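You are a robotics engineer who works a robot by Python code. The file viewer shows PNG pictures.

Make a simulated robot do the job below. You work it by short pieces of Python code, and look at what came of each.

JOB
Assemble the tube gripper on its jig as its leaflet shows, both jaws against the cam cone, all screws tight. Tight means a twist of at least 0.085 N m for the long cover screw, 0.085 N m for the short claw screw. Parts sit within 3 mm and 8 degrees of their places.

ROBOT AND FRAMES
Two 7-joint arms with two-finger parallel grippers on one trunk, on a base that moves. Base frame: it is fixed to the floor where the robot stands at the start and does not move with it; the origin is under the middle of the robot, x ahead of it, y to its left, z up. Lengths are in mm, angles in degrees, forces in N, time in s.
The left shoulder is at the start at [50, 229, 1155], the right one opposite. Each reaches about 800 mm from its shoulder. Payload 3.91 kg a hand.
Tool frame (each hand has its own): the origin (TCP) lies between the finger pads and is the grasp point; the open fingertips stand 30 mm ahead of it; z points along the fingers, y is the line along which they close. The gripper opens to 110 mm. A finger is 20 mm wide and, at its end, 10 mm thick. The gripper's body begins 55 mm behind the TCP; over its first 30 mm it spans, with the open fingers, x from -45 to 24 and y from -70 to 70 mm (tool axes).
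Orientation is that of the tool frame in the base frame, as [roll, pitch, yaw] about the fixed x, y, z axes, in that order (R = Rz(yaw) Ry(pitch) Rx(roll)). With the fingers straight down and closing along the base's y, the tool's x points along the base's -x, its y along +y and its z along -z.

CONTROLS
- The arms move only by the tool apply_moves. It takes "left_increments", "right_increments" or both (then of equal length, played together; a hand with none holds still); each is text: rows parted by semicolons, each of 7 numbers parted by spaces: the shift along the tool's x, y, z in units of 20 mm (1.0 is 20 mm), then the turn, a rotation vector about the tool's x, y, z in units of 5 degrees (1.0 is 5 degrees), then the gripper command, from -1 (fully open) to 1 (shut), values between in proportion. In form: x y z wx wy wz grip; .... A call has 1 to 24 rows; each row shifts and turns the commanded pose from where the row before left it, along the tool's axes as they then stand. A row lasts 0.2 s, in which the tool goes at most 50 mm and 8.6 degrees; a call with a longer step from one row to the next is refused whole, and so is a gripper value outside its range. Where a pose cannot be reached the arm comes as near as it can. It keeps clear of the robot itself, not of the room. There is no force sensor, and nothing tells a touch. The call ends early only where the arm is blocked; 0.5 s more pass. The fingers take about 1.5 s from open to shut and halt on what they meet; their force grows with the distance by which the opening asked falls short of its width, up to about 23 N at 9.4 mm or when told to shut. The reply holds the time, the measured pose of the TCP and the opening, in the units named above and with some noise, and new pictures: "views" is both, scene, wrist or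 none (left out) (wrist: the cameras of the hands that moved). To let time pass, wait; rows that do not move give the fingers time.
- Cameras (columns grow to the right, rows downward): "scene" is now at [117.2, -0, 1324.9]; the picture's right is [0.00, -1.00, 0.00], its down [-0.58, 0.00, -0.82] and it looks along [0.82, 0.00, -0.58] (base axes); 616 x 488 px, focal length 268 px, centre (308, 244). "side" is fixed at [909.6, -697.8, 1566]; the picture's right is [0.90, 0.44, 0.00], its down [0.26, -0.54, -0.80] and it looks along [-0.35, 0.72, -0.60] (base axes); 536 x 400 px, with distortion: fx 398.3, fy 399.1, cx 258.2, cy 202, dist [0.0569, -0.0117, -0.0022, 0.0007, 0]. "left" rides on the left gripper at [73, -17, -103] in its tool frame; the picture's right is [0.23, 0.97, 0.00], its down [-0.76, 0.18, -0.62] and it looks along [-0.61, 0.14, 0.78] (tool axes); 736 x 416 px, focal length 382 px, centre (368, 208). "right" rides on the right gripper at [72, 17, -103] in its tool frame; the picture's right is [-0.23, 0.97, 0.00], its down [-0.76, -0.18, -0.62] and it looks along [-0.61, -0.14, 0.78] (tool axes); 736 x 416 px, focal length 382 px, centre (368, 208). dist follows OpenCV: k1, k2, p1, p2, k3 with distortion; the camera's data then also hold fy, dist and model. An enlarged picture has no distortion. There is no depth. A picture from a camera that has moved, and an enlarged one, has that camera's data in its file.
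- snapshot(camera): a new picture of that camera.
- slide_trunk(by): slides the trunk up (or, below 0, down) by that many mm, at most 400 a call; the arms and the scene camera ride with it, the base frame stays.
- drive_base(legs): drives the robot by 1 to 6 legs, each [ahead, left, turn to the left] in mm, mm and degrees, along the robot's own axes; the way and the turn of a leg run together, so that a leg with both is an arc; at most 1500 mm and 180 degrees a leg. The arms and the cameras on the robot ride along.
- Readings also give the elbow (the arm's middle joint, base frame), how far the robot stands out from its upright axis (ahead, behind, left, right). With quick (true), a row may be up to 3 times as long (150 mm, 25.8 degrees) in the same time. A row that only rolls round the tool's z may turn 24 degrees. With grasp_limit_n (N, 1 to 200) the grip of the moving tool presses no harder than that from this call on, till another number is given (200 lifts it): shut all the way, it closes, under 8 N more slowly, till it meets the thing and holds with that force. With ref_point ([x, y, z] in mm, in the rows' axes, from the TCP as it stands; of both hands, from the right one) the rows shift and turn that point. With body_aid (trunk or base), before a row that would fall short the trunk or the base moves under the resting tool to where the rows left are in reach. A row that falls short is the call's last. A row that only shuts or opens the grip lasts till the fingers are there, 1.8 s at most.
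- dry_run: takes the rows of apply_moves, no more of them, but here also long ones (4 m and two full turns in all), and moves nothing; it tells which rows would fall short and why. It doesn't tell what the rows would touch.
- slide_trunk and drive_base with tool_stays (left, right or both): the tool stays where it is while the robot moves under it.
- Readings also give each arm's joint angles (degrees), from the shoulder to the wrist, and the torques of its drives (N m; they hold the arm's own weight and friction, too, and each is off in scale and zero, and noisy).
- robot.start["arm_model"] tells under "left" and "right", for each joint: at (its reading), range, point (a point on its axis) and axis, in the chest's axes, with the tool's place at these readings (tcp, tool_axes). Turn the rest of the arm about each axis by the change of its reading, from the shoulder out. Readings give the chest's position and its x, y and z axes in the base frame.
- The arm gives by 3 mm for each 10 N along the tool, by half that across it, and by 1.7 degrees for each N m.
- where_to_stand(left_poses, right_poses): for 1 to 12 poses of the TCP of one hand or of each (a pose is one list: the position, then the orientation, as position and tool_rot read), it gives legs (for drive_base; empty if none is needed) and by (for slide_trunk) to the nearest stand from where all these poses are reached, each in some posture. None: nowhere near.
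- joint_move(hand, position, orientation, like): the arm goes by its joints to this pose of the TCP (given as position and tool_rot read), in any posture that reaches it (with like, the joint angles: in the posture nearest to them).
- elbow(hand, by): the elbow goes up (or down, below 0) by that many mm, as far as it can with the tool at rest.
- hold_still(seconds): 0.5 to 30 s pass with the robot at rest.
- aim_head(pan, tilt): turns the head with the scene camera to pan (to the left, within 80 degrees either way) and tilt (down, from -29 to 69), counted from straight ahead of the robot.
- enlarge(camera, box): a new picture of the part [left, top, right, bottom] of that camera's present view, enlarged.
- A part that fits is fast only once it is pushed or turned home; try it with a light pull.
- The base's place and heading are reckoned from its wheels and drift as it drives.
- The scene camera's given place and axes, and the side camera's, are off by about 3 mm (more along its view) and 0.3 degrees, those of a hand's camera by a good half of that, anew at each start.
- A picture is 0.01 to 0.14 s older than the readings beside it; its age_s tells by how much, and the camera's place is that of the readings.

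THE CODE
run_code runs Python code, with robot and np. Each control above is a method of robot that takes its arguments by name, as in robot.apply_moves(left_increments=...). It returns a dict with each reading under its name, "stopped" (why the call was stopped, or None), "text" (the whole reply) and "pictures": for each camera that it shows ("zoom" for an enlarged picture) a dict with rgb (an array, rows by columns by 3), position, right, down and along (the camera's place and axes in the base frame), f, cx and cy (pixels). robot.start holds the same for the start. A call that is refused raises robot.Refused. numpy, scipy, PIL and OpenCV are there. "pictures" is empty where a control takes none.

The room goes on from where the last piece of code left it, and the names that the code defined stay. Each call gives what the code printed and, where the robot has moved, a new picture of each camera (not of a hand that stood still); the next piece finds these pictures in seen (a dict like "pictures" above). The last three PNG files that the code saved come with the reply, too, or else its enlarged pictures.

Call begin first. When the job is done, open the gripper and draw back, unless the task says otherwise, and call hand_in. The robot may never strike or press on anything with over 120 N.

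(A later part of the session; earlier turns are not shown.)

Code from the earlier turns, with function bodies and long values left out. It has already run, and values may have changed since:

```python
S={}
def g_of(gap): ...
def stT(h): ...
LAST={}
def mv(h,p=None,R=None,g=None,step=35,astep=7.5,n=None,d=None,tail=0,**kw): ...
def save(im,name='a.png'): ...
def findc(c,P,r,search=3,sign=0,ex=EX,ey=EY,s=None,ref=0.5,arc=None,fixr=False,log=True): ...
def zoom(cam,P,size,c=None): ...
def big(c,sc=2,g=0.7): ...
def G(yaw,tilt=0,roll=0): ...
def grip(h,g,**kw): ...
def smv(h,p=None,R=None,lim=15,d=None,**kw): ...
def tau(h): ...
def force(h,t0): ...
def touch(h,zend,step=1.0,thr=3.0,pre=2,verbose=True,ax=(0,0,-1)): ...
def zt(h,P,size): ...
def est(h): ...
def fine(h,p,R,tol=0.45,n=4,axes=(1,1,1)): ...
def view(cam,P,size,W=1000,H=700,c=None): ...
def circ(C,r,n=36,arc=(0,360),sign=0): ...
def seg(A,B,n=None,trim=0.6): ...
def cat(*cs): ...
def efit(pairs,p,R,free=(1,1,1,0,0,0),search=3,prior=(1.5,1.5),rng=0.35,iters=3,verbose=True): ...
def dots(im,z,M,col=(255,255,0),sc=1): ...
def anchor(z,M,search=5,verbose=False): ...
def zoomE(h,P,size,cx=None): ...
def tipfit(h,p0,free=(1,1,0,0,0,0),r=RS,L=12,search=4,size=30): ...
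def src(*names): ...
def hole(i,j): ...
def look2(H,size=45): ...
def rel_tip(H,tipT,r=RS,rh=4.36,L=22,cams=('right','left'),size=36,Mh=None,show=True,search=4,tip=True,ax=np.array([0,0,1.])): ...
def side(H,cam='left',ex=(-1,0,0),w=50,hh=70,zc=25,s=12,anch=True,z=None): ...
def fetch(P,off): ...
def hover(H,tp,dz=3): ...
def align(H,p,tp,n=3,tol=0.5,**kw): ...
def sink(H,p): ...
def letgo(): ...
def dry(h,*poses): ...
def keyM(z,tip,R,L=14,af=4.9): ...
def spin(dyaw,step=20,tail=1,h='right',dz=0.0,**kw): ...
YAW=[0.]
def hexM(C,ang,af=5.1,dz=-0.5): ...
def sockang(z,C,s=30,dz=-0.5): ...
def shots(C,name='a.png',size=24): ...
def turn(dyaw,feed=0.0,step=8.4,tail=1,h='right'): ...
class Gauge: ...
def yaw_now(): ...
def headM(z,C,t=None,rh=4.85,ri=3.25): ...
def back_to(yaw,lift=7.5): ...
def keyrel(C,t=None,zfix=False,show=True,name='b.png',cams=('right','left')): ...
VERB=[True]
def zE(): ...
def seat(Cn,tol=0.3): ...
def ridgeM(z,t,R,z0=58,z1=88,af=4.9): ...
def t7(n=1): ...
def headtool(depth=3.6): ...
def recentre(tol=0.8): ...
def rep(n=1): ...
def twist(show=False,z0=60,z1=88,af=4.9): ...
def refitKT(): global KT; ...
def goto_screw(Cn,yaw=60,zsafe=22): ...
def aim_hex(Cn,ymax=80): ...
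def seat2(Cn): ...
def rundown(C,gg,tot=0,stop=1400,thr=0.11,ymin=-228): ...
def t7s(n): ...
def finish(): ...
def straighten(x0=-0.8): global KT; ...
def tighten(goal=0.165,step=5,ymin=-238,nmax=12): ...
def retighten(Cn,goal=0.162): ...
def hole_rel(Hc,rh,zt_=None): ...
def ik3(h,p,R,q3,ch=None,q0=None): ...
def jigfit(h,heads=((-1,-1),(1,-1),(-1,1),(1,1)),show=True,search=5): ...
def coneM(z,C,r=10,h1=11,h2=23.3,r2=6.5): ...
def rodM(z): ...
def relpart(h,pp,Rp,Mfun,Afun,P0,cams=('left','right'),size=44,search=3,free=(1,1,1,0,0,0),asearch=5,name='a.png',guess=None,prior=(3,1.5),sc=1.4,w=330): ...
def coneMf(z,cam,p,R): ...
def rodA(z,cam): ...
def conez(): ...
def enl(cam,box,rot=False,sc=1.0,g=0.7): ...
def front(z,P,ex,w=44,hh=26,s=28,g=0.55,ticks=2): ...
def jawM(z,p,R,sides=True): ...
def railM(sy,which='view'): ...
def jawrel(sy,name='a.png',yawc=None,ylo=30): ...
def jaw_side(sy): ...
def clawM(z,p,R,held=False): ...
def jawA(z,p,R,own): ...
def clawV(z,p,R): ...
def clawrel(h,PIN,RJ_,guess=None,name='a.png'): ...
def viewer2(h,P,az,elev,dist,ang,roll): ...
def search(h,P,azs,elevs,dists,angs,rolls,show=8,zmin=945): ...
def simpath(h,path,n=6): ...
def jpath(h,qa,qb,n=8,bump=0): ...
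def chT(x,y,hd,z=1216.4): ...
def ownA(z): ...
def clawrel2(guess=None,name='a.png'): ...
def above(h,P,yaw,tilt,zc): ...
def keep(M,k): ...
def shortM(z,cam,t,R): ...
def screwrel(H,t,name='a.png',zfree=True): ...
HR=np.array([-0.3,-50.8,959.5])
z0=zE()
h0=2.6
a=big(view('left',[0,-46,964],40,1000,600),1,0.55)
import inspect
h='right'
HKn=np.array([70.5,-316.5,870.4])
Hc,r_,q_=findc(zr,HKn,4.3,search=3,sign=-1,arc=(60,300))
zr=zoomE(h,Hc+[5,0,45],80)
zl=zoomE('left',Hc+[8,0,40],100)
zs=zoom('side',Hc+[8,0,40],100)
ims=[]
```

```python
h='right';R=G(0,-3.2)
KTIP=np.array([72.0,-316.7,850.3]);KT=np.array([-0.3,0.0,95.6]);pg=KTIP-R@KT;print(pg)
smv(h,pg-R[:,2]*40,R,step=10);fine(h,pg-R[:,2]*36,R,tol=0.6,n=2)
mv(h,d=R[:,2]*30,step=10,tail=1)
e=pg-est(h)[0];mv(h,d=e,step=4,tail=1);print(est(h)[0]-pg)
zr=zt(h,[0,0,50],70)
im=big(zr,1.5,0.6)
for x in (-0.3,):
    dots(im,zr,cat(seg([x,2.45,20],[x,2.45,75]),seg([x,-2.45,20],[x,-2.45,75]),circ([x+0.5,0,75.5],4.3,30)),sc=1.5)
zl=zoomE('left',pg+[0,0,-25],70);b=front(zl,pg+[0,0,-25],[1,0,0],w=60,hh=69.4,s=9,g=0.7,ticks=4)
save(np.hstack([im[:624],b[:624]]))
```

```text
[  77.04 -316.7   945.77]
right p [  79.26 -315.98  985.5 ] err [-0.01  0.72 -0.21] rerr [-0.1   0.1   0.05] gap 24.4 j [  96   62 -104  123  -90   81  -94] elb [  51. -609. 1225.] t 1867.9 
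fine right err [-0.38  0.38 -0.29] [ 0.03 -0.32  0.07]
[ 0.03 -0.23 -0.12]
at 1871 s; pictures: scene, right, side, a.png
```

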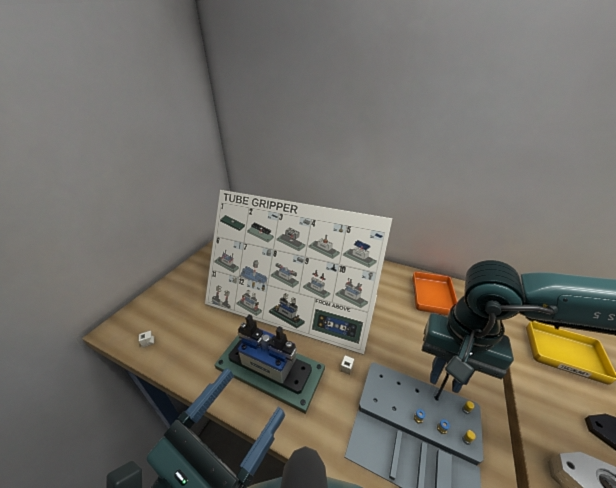

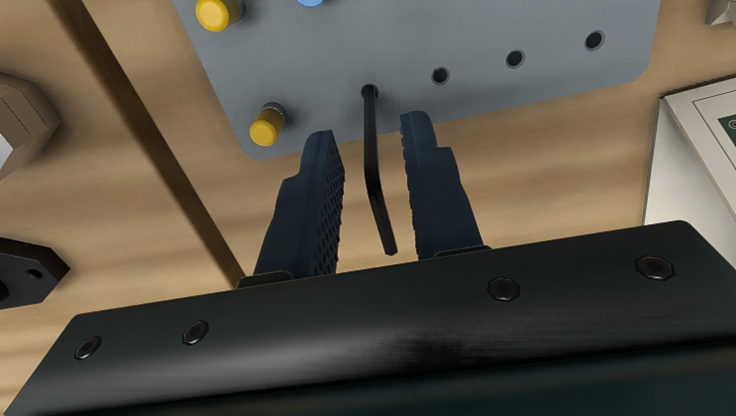

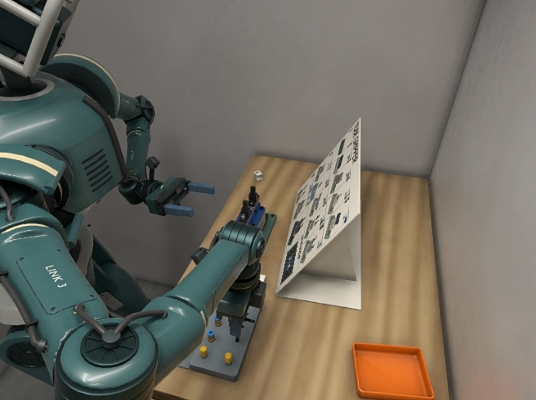

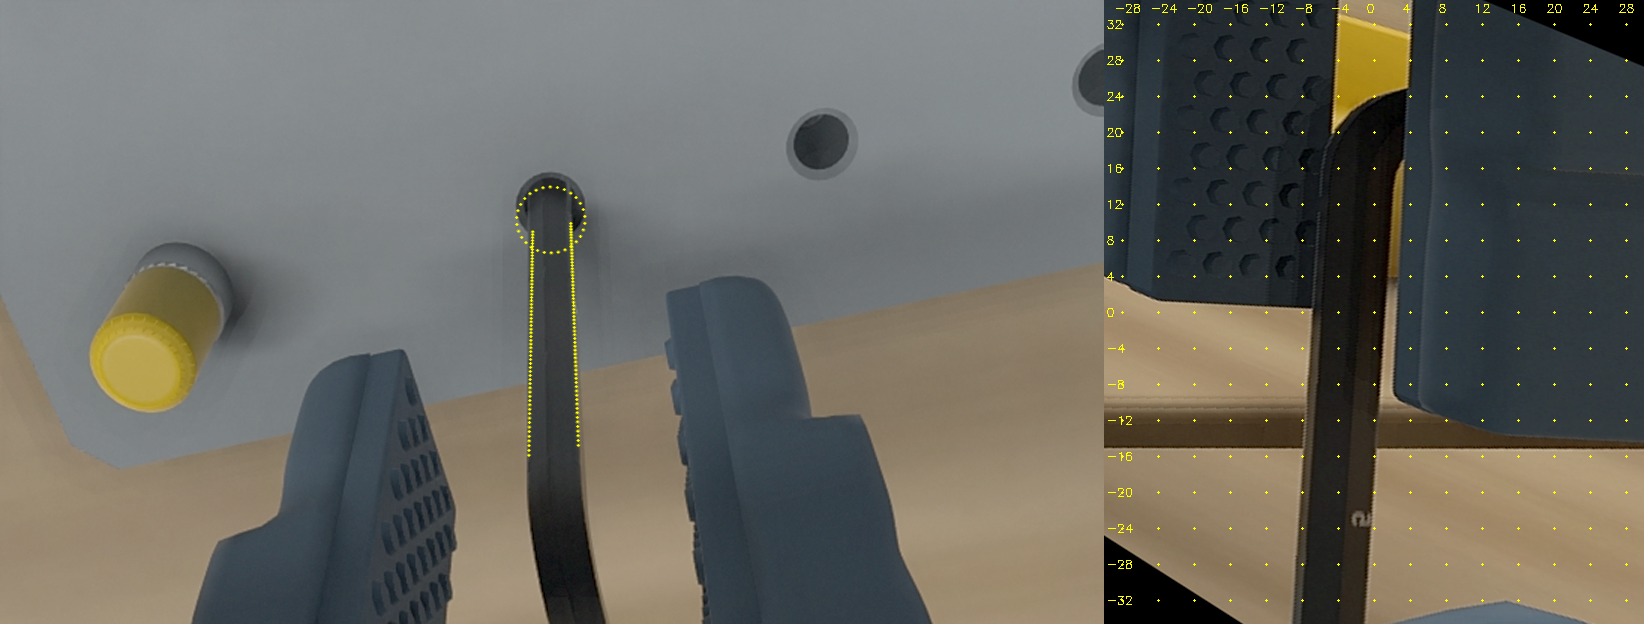

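```python
h='right';R=G(0,-3.2)
mv(h,d=R[:,0]*1.5,tail=1)
grip(h,1)
t0=tau(h)
mv(h,d=-R[:,2]*12,step=3);print(force(h,t0));mv(h,d=-R[:,2]*18,step=5);print(force(h,t0))
smv(h,[70,-310,1040],G(0),step=15)
YAW[0]=0
KT=np.array([-0.3,0.0,95.6]);print(refitKT(),KT,twist())
zr=zt(h,KT,30);im=big(zr,1.2,0.6);dots(im,zr,keyM(zr,KT,np.eye(3)),sc=1.2)
pe,Re=est(h);t=pe+Re@KT
zl=zoomE('left',t+[0,0,35],110);b=front(zl,t+[0,0,35],[1,0,0],w=60,hh=100,s=5,g=0.7,ticks=5)
save(np.hstack([im[:499],b[:499]]))
```

```text
gap 4.6 
[ 0.11  0.9  -1.59]
[ 0.05 -0.49 -0.1 ]
right p [  70.96 -311.38 1038.7 ] err [ 0.96 -1.38 -1.3 ] rerr [-0.    0.2   0.15] gap 4.6 j [ 103   62 -101  127  -85   87  -91] elb [  48. -610. 1245.] t 1877.2 
0.7833333333333333 [-1.66  0.09 95.6 ] -5.75
at 1877 s; pictures: scene, right, side, a.png
```

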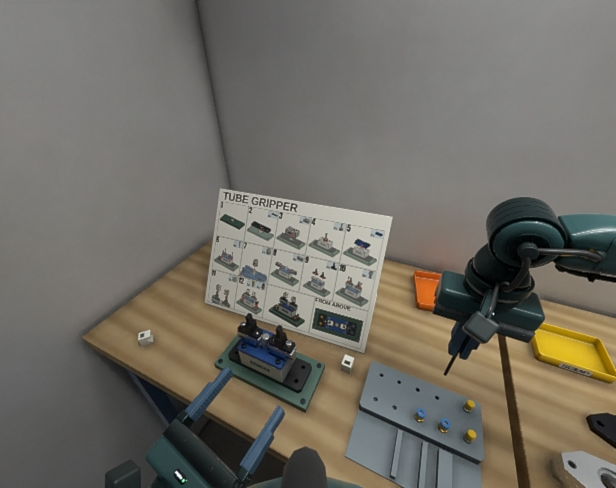

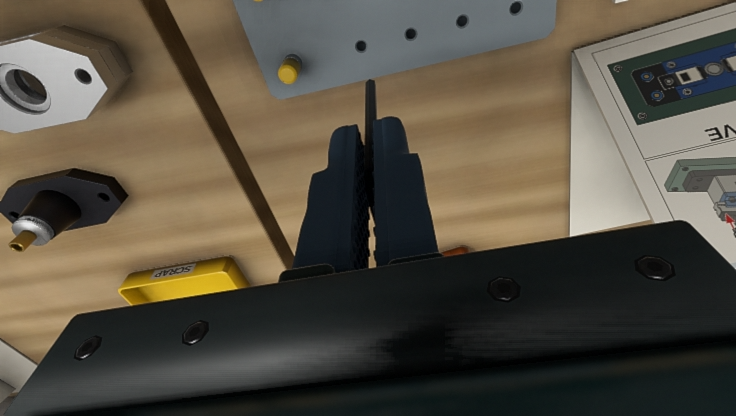

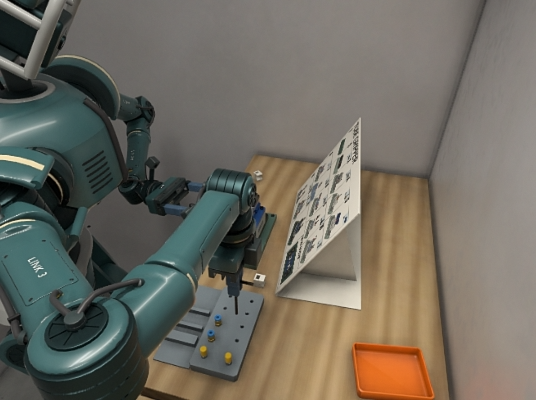

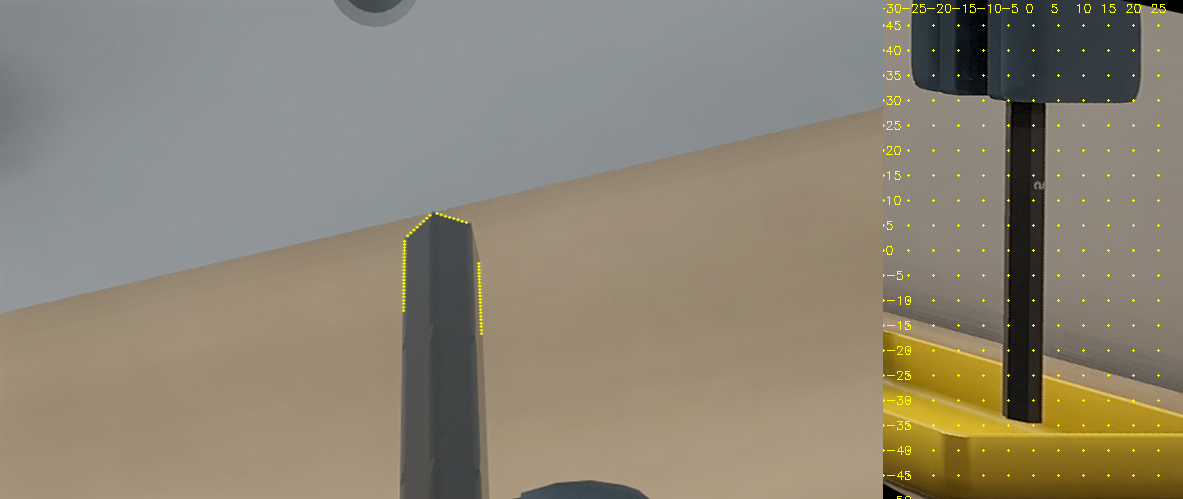

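```python
h='right';KT=np.array([-1.5,0.09,95.3]);refitKT();print(KT)
CR=np.array([-0.7,-50.8,969.3]);R=G(60)
path=[([40,-200,1120],G(30)),(CR+[0,0,50]-R@KT,R),(CR+[0,0,-8]-R@KT,R),(CR-G(-40)@KT,G(-40)),(CR-G(-140)@KT,G(-140)),(CR-G(-230)@KT,G(-230))]
simpath(h,path);r=dry(h,*path)
if r['text'].startswith('every row'):
    for p,R_ in path[:2]: smv(h,p,R_,step=25)
    YAW[0]=60
    goto_screw(CR,yaw=60,zsafe=22);aim_hex(CR,ymax=90)
    zl=zoomE('left',CR,30);zl=anchor(zl,headM(zl,CR),search=4);print(zl['shift'],zl['q']);im=big(zl,1.4,0.6);dots(im,zl,headM(zl,CR),sc=1.4)
    save(np.hstack([LAST['hex'],im[:550]]))
```

```text
[-1.55  0.09 95.3 ]
[  40 -200 1120] [ 109.   38.  -92.  116.  -73.   92. -107.] 0.0 {'leaf': (160, 'back'), 'wallL': (579, 'body'), 'wallB': (325, 'upper'), 'other': (186, 'fing/fing')} 1020 elb [  87. -497. 1293.]
[  -1.  -52. 1115.] [ 105.   10.  -90.   93.  -75.   91. -131.] 0.0 {'leaf': (173, 'fing'), 'wallL': (433, 'back'), 'wallB': (321, 'upper'), 'other': (124, 'fing/fing')} 1082 elb [  76. -342. 1292.]
[  -1.  -52. 1057.] [ 100.   10.  -95.   96.  -81.   86. -130.] 0.0 {'leaf': (164, 'fing'), 'wallL': (433, 'back'), 'wallB': (330, 'upper'), 'other': (92, 'fing/fing')} 1024 elb [  82. -340. 1264.]
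[  -2.  -50. 1065.] [ 106.    9. -100.   95.  -75.   81.  -31.] 0.0 {'leaf': (166, 'fing'), 'wallL': (400, 'cam'), 'wallB': (331, 'upper'), 'other': (93, 'fing/fing')} 1025 elb [  74. -338. 1294.]
[   0.  -50. 1065.] [ 114.    7. -109.   95.  -66.   73.   65.] 0.0 {'leaf': (161, 'cam'), 'wallL': (383, 'cam'), 'wallB': (339, 'upper'), 'other': (95, 'fing/fing')} 1032 elb [  58. -334. 1333.]
[   0.  -52. 1065.] [ 125.    2. -121.   95.  -53.   63.  149.] 0.0 {'leaf': (155, 'cam'), 'wallL': (428, 'body'), 'wallB': (357, 'upper'), 'other': (98, 'fing/fing')} 1032 elb [  26. -323. 1381.]
every row is in reach
right p [  40.44 -200.13 1117.1 ] err [ 0.44 -0.13 -2.9 ] rerr [-0.1   0.17 -0.05] gap 4.6 j [ 108   38  -93  116  -73   92 -108] elb [  86. -496. 1293.] t 1878.9 
right p [   0.    -51.76 1113.9 ] err [ 1.4   0.43 -0.7 ] rerr [-0.12  0.19 -0.15] gap 4.6 j [ 104   10  -90   94  -76   91 -131] elb [  81. -343. 1293.] t 1880.7 
right p [  -0.99  -52.31 1086.1 ] err [ 0.41 -0.12 -0.5 ] rerr [-0.04  0.14 -0.25] gap 4.6 j [ 101   10  -92   95  -79   89 -130] elb [  81. -338. 1277.] t 1881.8 
fine right err [0.97 0.8  0.16] [ 0.12 -0.45  0.3 ]
socket angle 30.5 q 1.46 0.78 start yaw 30.5
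[ 2.33  0.36 -1.28] 0.8157894736842105
at 1884 s; pictures: scene, right, side, a.png
```

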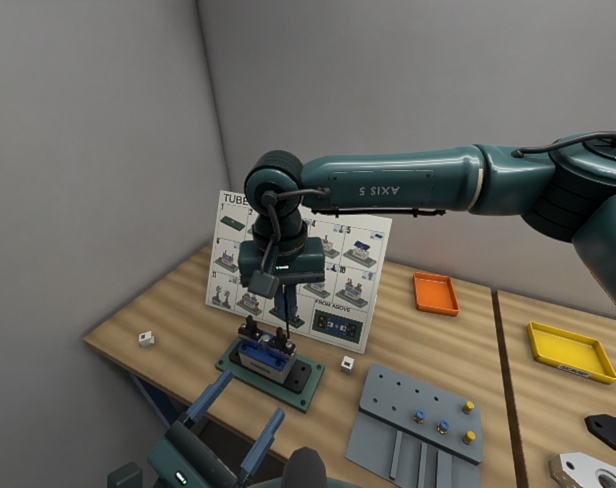

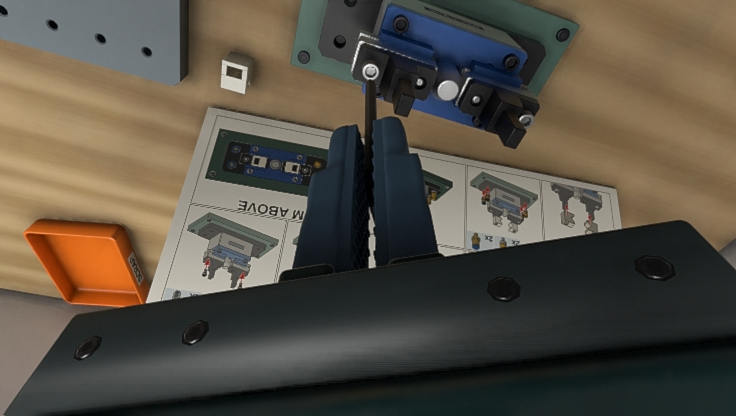

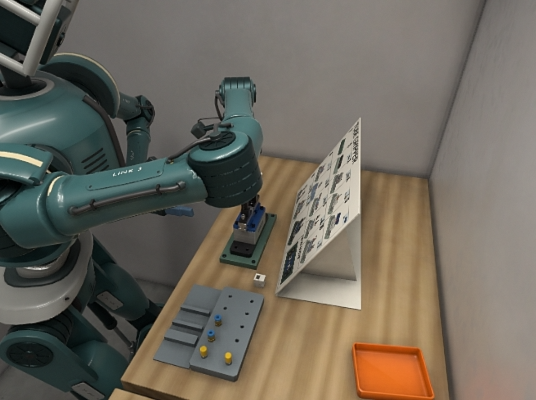

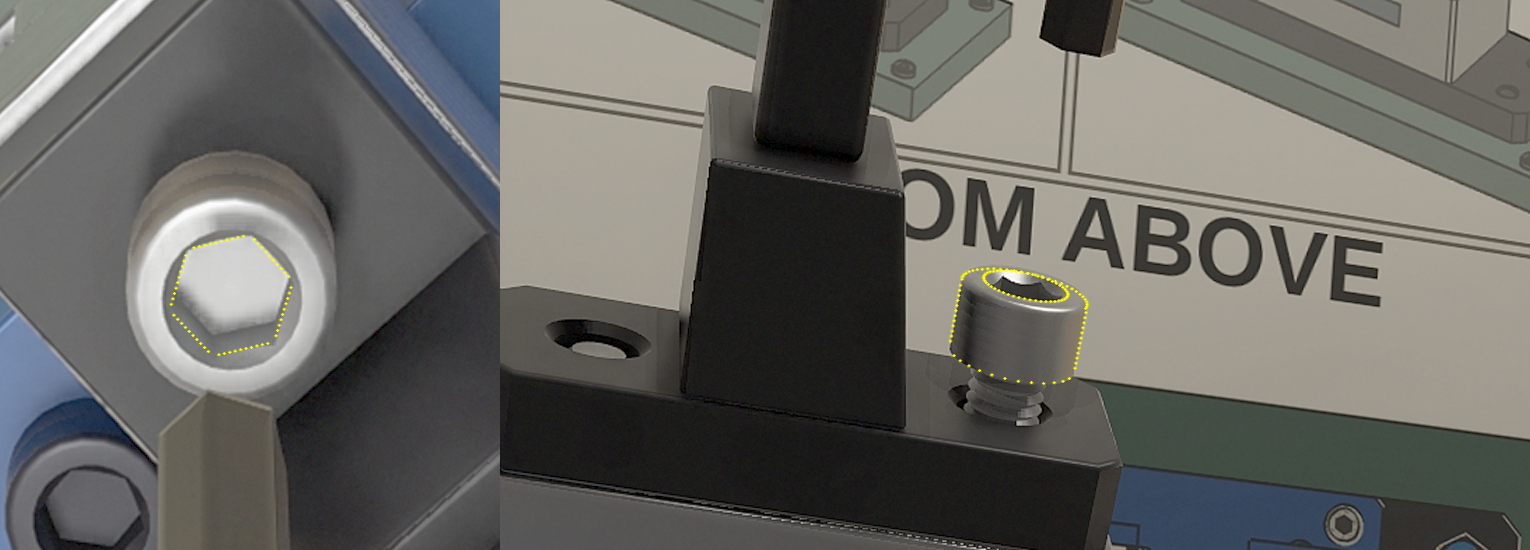

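```python
h='right'
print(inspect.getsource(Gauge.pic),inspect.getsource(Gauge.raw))
back_to(YAW[0]+60,lift=0.01);print(YAW,yaw_now());refitKT()
VERB[0]=True
dep=seat2(CR)
VERB[0]=False
shots(CR,'b.png');stT(h)
```

```text
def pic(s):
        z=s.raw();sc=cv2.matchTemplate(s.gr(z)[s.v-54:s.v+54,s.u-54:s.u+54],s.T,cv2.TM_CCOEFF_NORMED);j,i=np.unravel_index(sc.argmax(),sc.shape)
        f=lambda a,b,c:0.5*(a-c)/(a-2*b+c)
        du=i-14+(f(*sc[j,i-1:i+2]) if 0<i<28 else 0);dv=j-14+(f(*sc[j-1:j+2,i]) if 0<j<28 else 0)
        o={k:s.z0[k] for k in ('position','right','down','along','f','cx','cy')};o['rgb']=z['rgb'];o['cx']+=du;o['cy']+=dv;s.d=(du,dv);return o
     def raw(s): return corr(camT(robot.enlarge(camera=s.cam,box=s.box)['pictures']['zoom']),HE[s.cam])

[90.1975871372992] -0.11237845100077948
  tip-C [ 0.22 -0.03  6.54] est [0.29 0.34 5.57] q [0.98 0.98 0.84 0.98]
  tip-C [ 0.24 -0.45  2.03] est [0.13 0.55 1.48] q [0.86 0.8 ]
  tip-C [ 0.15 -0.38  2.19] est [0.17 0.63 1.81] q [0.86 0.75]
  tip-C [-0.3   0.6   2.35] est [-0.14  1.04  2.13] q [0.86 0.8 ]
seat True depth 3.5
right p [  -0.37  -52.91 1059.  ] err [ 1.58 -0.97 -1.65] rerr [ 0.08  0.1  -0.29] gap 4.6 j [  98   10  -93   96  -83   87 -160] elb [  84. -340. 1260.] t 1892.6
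at 1893 s; pictures: scene, right, side, a.png, b.png
```

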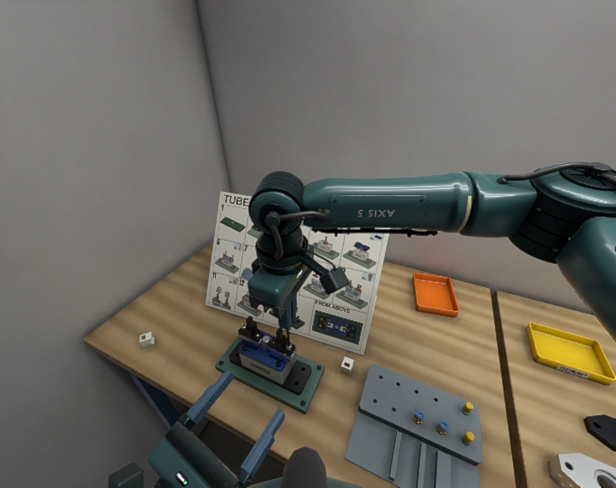

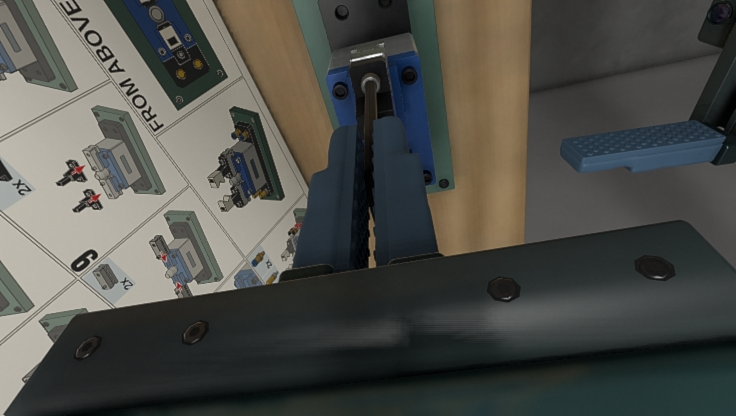

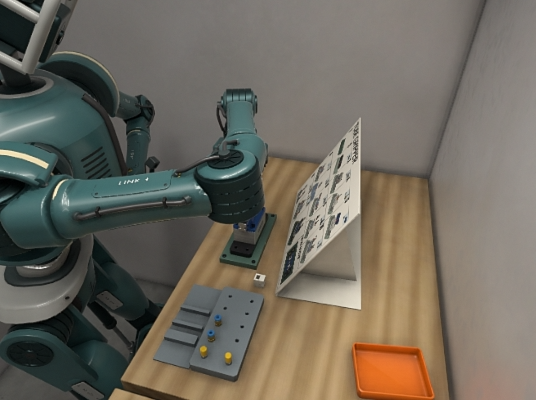

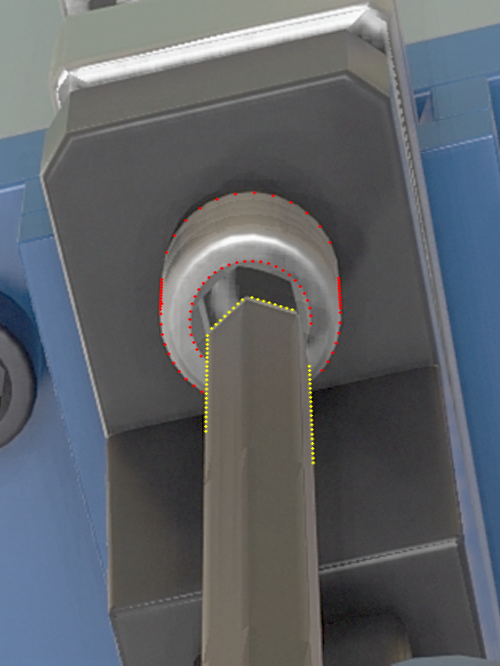

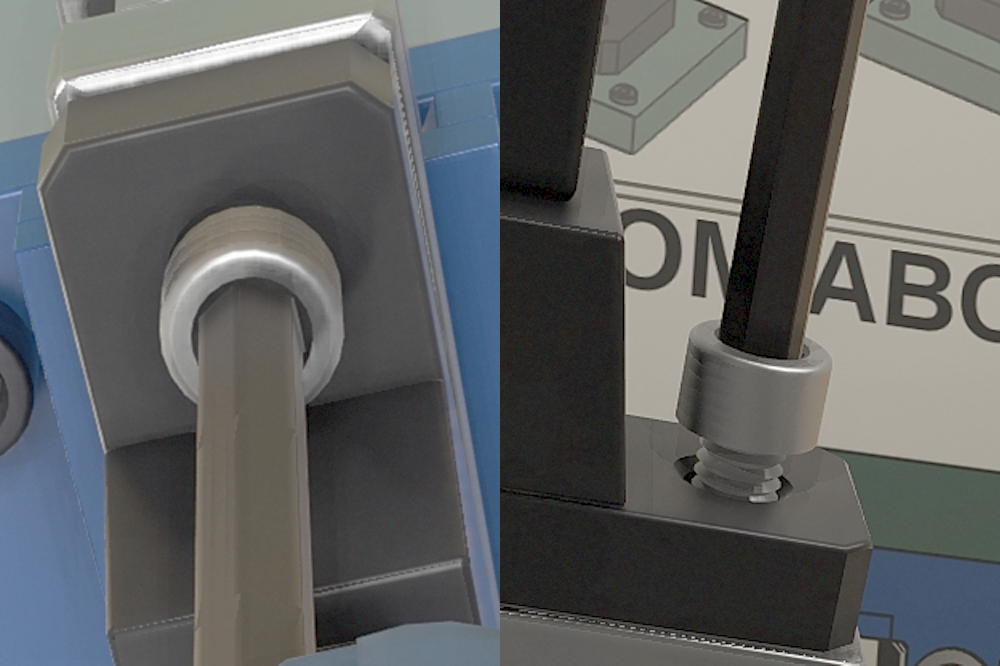

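```python
class Gauge2(Gauge):
    def read(s,guess=None,key=True):
        z=s.pic();C=s.C+[0,s.x,s.h if guess is None else guess];M=headM(z,C,C if key else None)
        p,_=efit([(z,(M[0]-C,M[1]))],C,np.eye(3),free=(0,1,1,0,0,0),search=1.5,prior=(3,1),verbose=False)
        s.h=p[2]-s.C[2];s.x=p[1]-s.C[1];s.q=LAST['q'];s.last=(z,(M[0]-C+p,M[1]));return s.h
def blind(ped):
    return abs((YAW[0]-ped+180)%360-180)<38
def stroke(C,gg,tot,ped,ymin=-209,stop=1300,thr=0.11):
    while YAW[0]>ymin+3:
        a=min(60 if tot<stop-40 else 20,YAW[0]-ymin);turn(-a,feed=1.0);tot+=a;T=t7(2);h_=gg.read(guess=gg.h-a/360)
        e=np.zeros(3) if blind(ped) else recentre()
        print('tot %d yaw %d h %.2f y %.2f q %.2f t7 %.3f'%(tot,YAW[0],h_,gg.x,gg.q,T),np.round(e[:2],1),'depth %.1f'%(C[2]+h_-zE()-LAST['off']))
        if T>thr:
            T=t7(3);print('   again %.3f'%T)
            if T>thr*0.7: return tot,True
    return tot,False
gg=Gauge2(CR,CR+[0,-15,7]);print(gg.read(),gg.x,gg.q)
tot,done=stroke(CR,gg,0,-90)
z,M=gg.last;im=big(z,1.5,0.6);dots(im,z,M,sc=1.5);save(im)
```

```text
0.0061307277222795165 -0.0016481688330642896 0.75
tot 60 yaw 30 h -0.16 y -0.02 q 0.72 t7 0.065 [ 0.2 -0.3] depth 3.2
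tot 120 yaw -29 h -0.36 y 0.07 q 0.74 t7 0.040 [-0.9 -0.5] depth 2.9
tot 180 yaw -89 h -0.51 y 0.09 q 0.74 t7 0.040 [0. 0.] depth 3.4
tot 240 yaw -149 h -0.64 y 0.07 q 0.71 t7 0.065 [-1.   0.2] depth 3.8
tot 299 yaw -209 h -0.81 y -0.01 q 0.71 t7 0.050 [-1.  -0.1] depth 3.8
at 1906 s; pictures: scene, right, side, a.png
```

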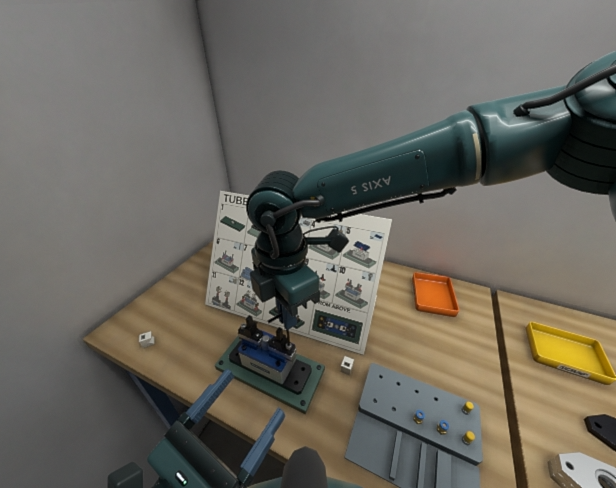

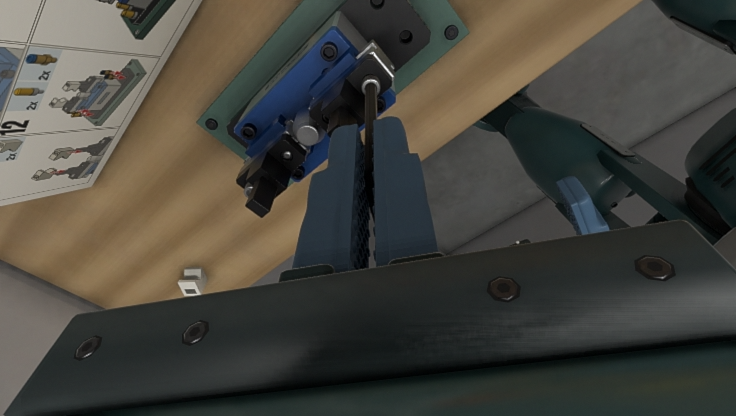

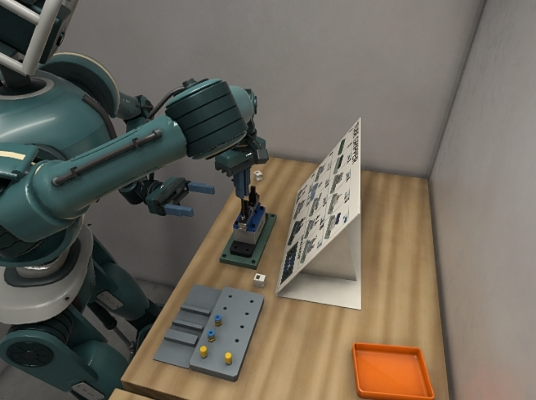

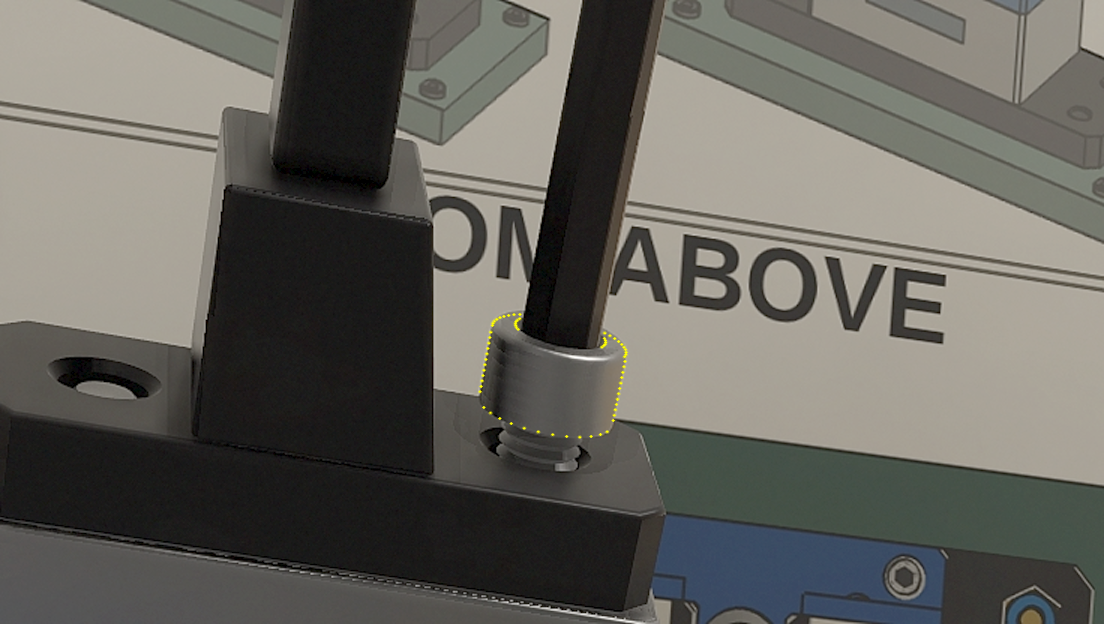

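```python
def again(C,gg,yaw=None):
    back_to(YAW[0]+300 if yaw is None else yaw,lift=14);refitKT();print('j',np.round(S['right_joint angles']),KT);return seat2(C+[0,gg.x,gg.h])
for k in range(2):
    again(CR,gg);tot,done=stroke(CR,gg,tot,-90)
    if done: break
z,M=gg.last;im=big(z,1.5,0.6);dots(im,z,M,sc=1.5);save(im)
```

```text
j [  98.   10.  -91.   96.  -82.   89. -161.] [-1.6   0.14 95.3 ]
seat True depth 3.7
tot 359 yaw 31 h -0.85 y 0.11 q 0.75 t7 0.055 [-0.5 -0.2] depth 4.5
tot 419 yaw -29 h -1.08 y -0.04 q 0.72 t7 0.030 [-0.6  0.2] depth 4.1
tot 479 yaw -89 h -1.23 y 0.12 q 0.74 t7 0.035 [0. 0.] depth 4.3
tot 539 yaw -149 h -1.41 y 0.12 q 0.69 t7 0.010 [-0.8  0.2] depth 3.6
tot 599 yaw -209 h -1.60 y -0.05 q 0.78 t7 0.015 [-0.7 -0.1] depth 2.8
j [  97.   10.  -90.   96.  -83.   90. -161.] [-1.6   0.14 95.3 ]
seat True depth 3.6
tot 659 yaw 31 h -1.77 y -0.21 q 0.74 t7 0.045 [-0.1 -0.4] depth 3.5
tot 719 yaw -29 h -1.89 y -0.19 q 0.74 t7 0.060 [-0.5 -0.5] depth 3.4
tot 779 yaw -89 h -2.10 y -0.17 q 0.74 t7 0.015 [0. 0.] depth 4.2
tot 839 yaw -149 h -2.26 y -0.21 q 0.76 t7 0.010 [-1.6  0.3] depth 3.3
tot 899 yaw -209 h -2.44 y -0.25 q 0.75 t7 0.020 [ 0.  -0.1] depth 3.7
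at 1957 s; pictures: scene, side, b.png, a.png
```

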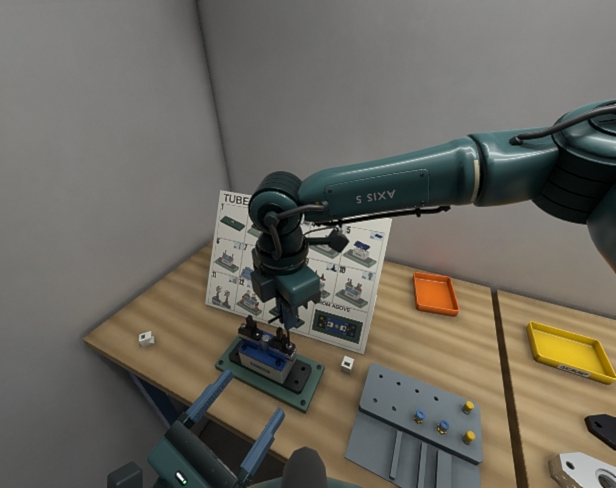

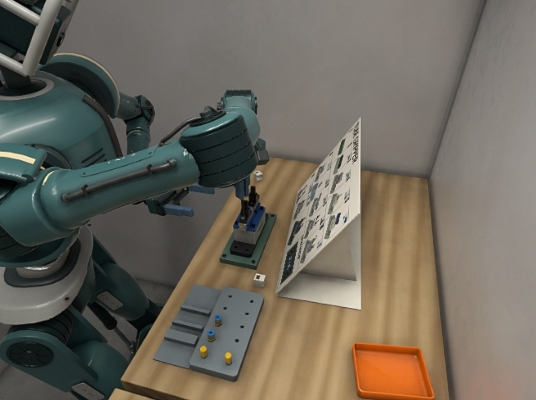

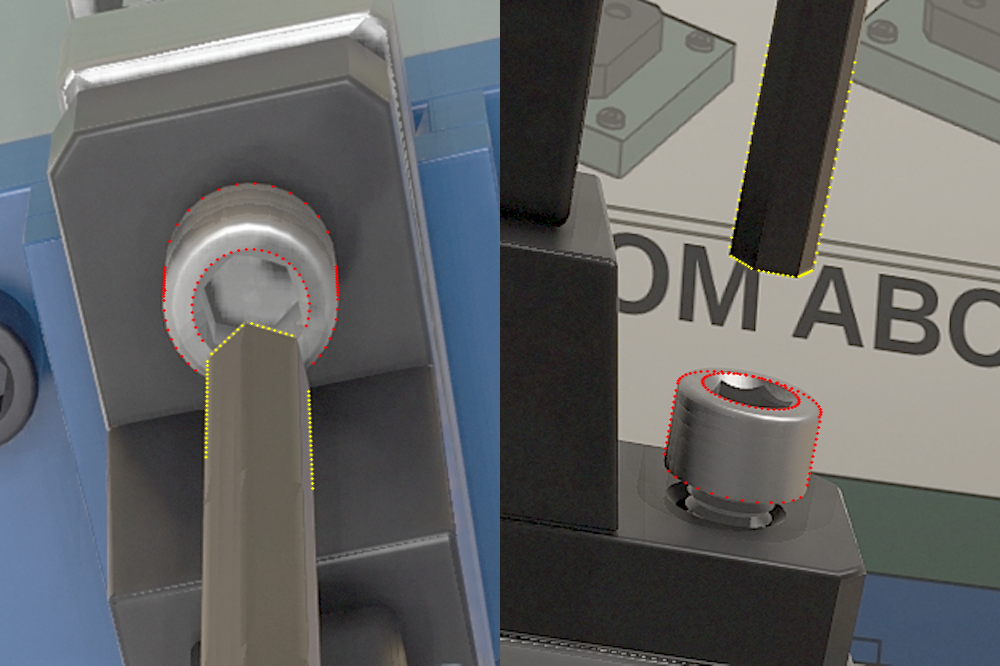

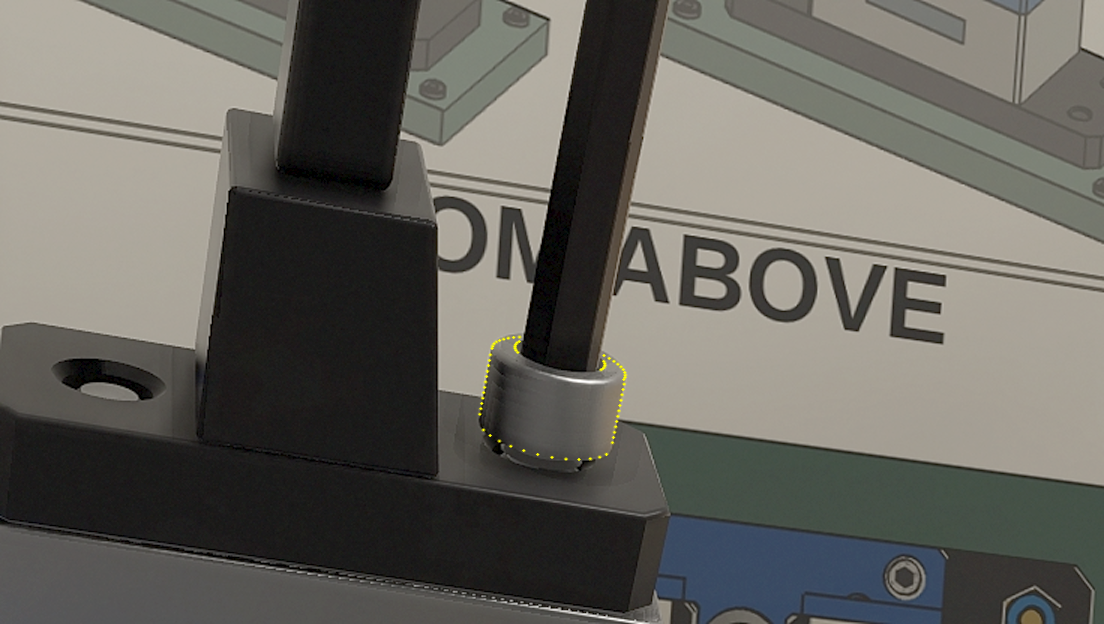

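```python
for k in range(2):
    again(CR,gg);tot,done=stroke(CR,gg,tot,-90,stop=1180)
    if done: break
z,M=gg.last;im=big(z,1.5,0.6);dots(im,z,M,sc=1.5);save(im)
```

```text
j [  95.   11.  -89.   96.  -85.   91. -160.] [-1.6   0.09 95.3 ]
seat True depth 3.1
tot 959 yaw 31 h -2.59 y -0.34 q 0.75 t7 0.025 [ 0.1 -0.4] depth 3.0
tot 1019 yaw -29 h -2.84 y -0.31 q 0.72 t7 0.060 [-0.3 -0.4] depth 2.8
tot 1079 yaw -89 h -2.90 y -0.25 q 0.75 t7 0.060 [0. 0.] depth 3.3
tot 1139 yaw -149 h -3.18 y -0.27 q 0.76 t7 0.010 [-1.4  0.5] depth 3.4
tot 1199 yaw -209 h -3.31 y -0.31 q 0.81 t7 0.060 [-0.8  0.3] depth 3.5
j [  93.   10.  -87.   96.  -87.   93. -160.] [-2.24  0.1  95.3 ]
seat True depth 1.0
after wiggle 2.9414246792035783
tot 1219 yaw 71 h -3.37 y 0.08 q 0.81 t7 0.020 [ 0.4 -0.6] depth 3.9
tot 1239 yaw 51 h -3.43 y 0.11 q 0.87 t7 0.015 [ 0.2 -0.8] depth 4.1
tot 1259 yaw 31 h -3.46 y 0.09 q 0.78 t7 0.020 [-0.2 -0.5] depth 3.9
tot 1279 yaw 11 h -3.52 y 0.15 q 0.85 t7 0.035 [-0.8 -0.8] depth 4.1
tot 1299 yaw -9 h -3.52 y 0.16 q 0.87 t7 0.060 [-0.8 -0.4] depth 4.3
tot 1319 yaw -29 h -3.59 y 0.14 q 0.76 t7 0.045 [-0.8 -0.2] depth 4.3
tot 1339 yaw -49 h -3.61 y 0.16 q 0.87 t7 0.020 [-0.8 -0.3] depth 4.5
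tot 1359 yaw -69 h -3.51 y -0.30 q 0.88 t7 -0.020 [0. 0.] depth 4.4
tot 1379 yaw -89 h -3.49 y -0.25 q 0.79 t7 0.030 [0. 0.] depth 4.1
tot 1399 yaw -109 h -3.59 y -0.26 q 0.85 t7 0.010 [0. 0.] depth 3.8
tot 1419 yaw -129 h -3.58 y -0.25 q 0.88 t7 0.025 [-1.  -0.5] depth 3.9
tot 1439 yaw -149 h -3.63 y -0.43 q 0.79 t7 0.015 [-1.2 -0.3] depth 4.1
tot 1459 yaw -169 h -3.83 y -0.87 q 0.94 t7 0.075 [-1.  -0.3] depth 3.8
tot 1479 yaw -189 h -3.87 y -0.77 q 0.91 t7 0.105 [-1.1  0.1] depth 4.3
tot 1499 yaw -209 h -3.95 y -1.02 q 0.90 t7 0.160 [-0.4 -0.2] depth 3.6
   again 0.113
at 2023 s; pictures: scene, side, b.png, c.png, a.png
```

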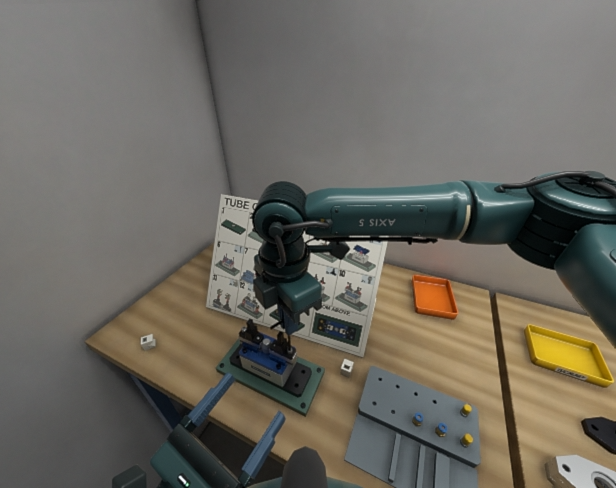

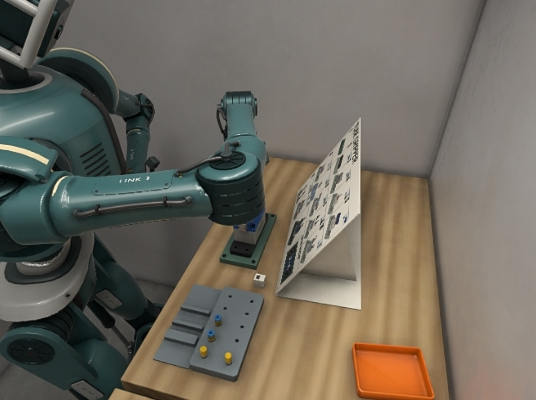

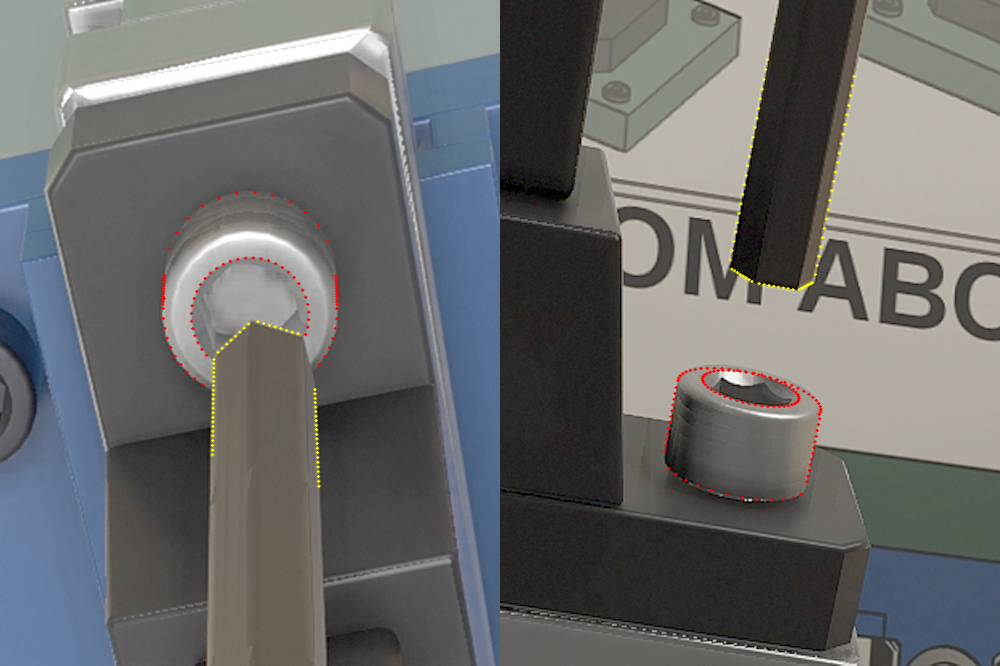

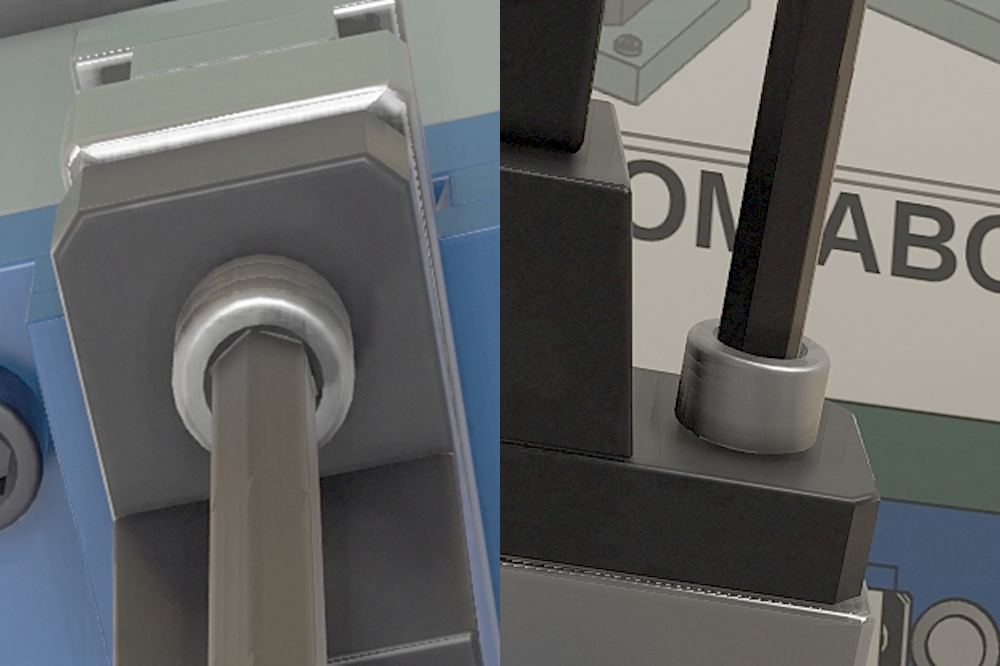

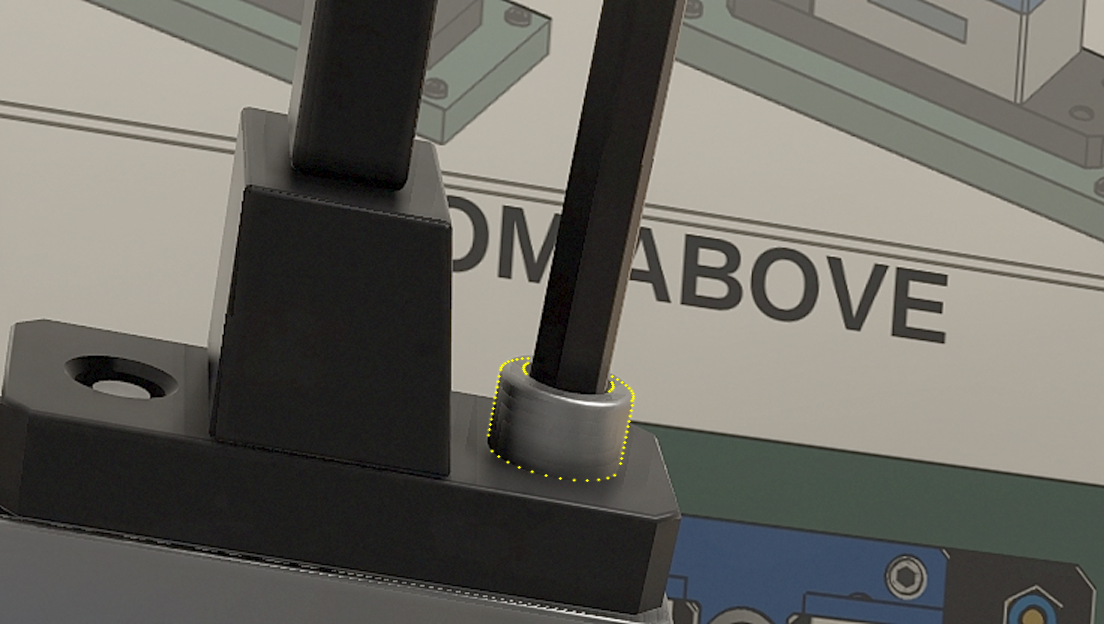

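```python
stT('right');print(S['chest position'])
ok=tighten(goal=0.165,step=5,ymin=-236,nmax=6);print(ok);stT('right');print(gg.read(),gg.x)
```

```text
right p [   0.21  -53.71 1056.9 ] err [1.1  0.12 1.56] rerr [0.21 0.06 0.11] gap 4.7 j [ 96  11 -93  97 -85  87 139] elb [  88. -341. 1262.] t 2022.5 
[232.8, -295.9, 1227.5]
yaw -214 first 0.18 settled 0.117 twist -6.0 gap 4.7 [-0.2  0. ]
yaw -219 first 0.15 settled 0.129 twist -9.2 gap 4.7 [-0.2 -0.5]
yaw -224 first 0.16 settled 0.139 twist -9.8 gap 4.7 [-0.5 -0.2]
yaw -229 first 0.22 settled 0.134 twist -10.0 gap 4.7 [-0.5 -0.1]
yaw -234 first 0.19 settled 0.133 twist -10.0 gap 4.7 [-0.5 -0.1]
end of stroke
False
right p [  -0.6  -54.4 1055.6] err [0.89 0.19 0.34] rerr [ 0.41 -0.23  0.31] gap 4.7 j [ 97  11 -95  97 -84  85 164] elb [  84. -344. 1266.] t 2039.8 
-4.037443057851192 -1.573959565101319
at 2040 s; pictures: scene, right, side, 6196_zoom.png, 6197_zoom.png, 6198_zoom.png
```

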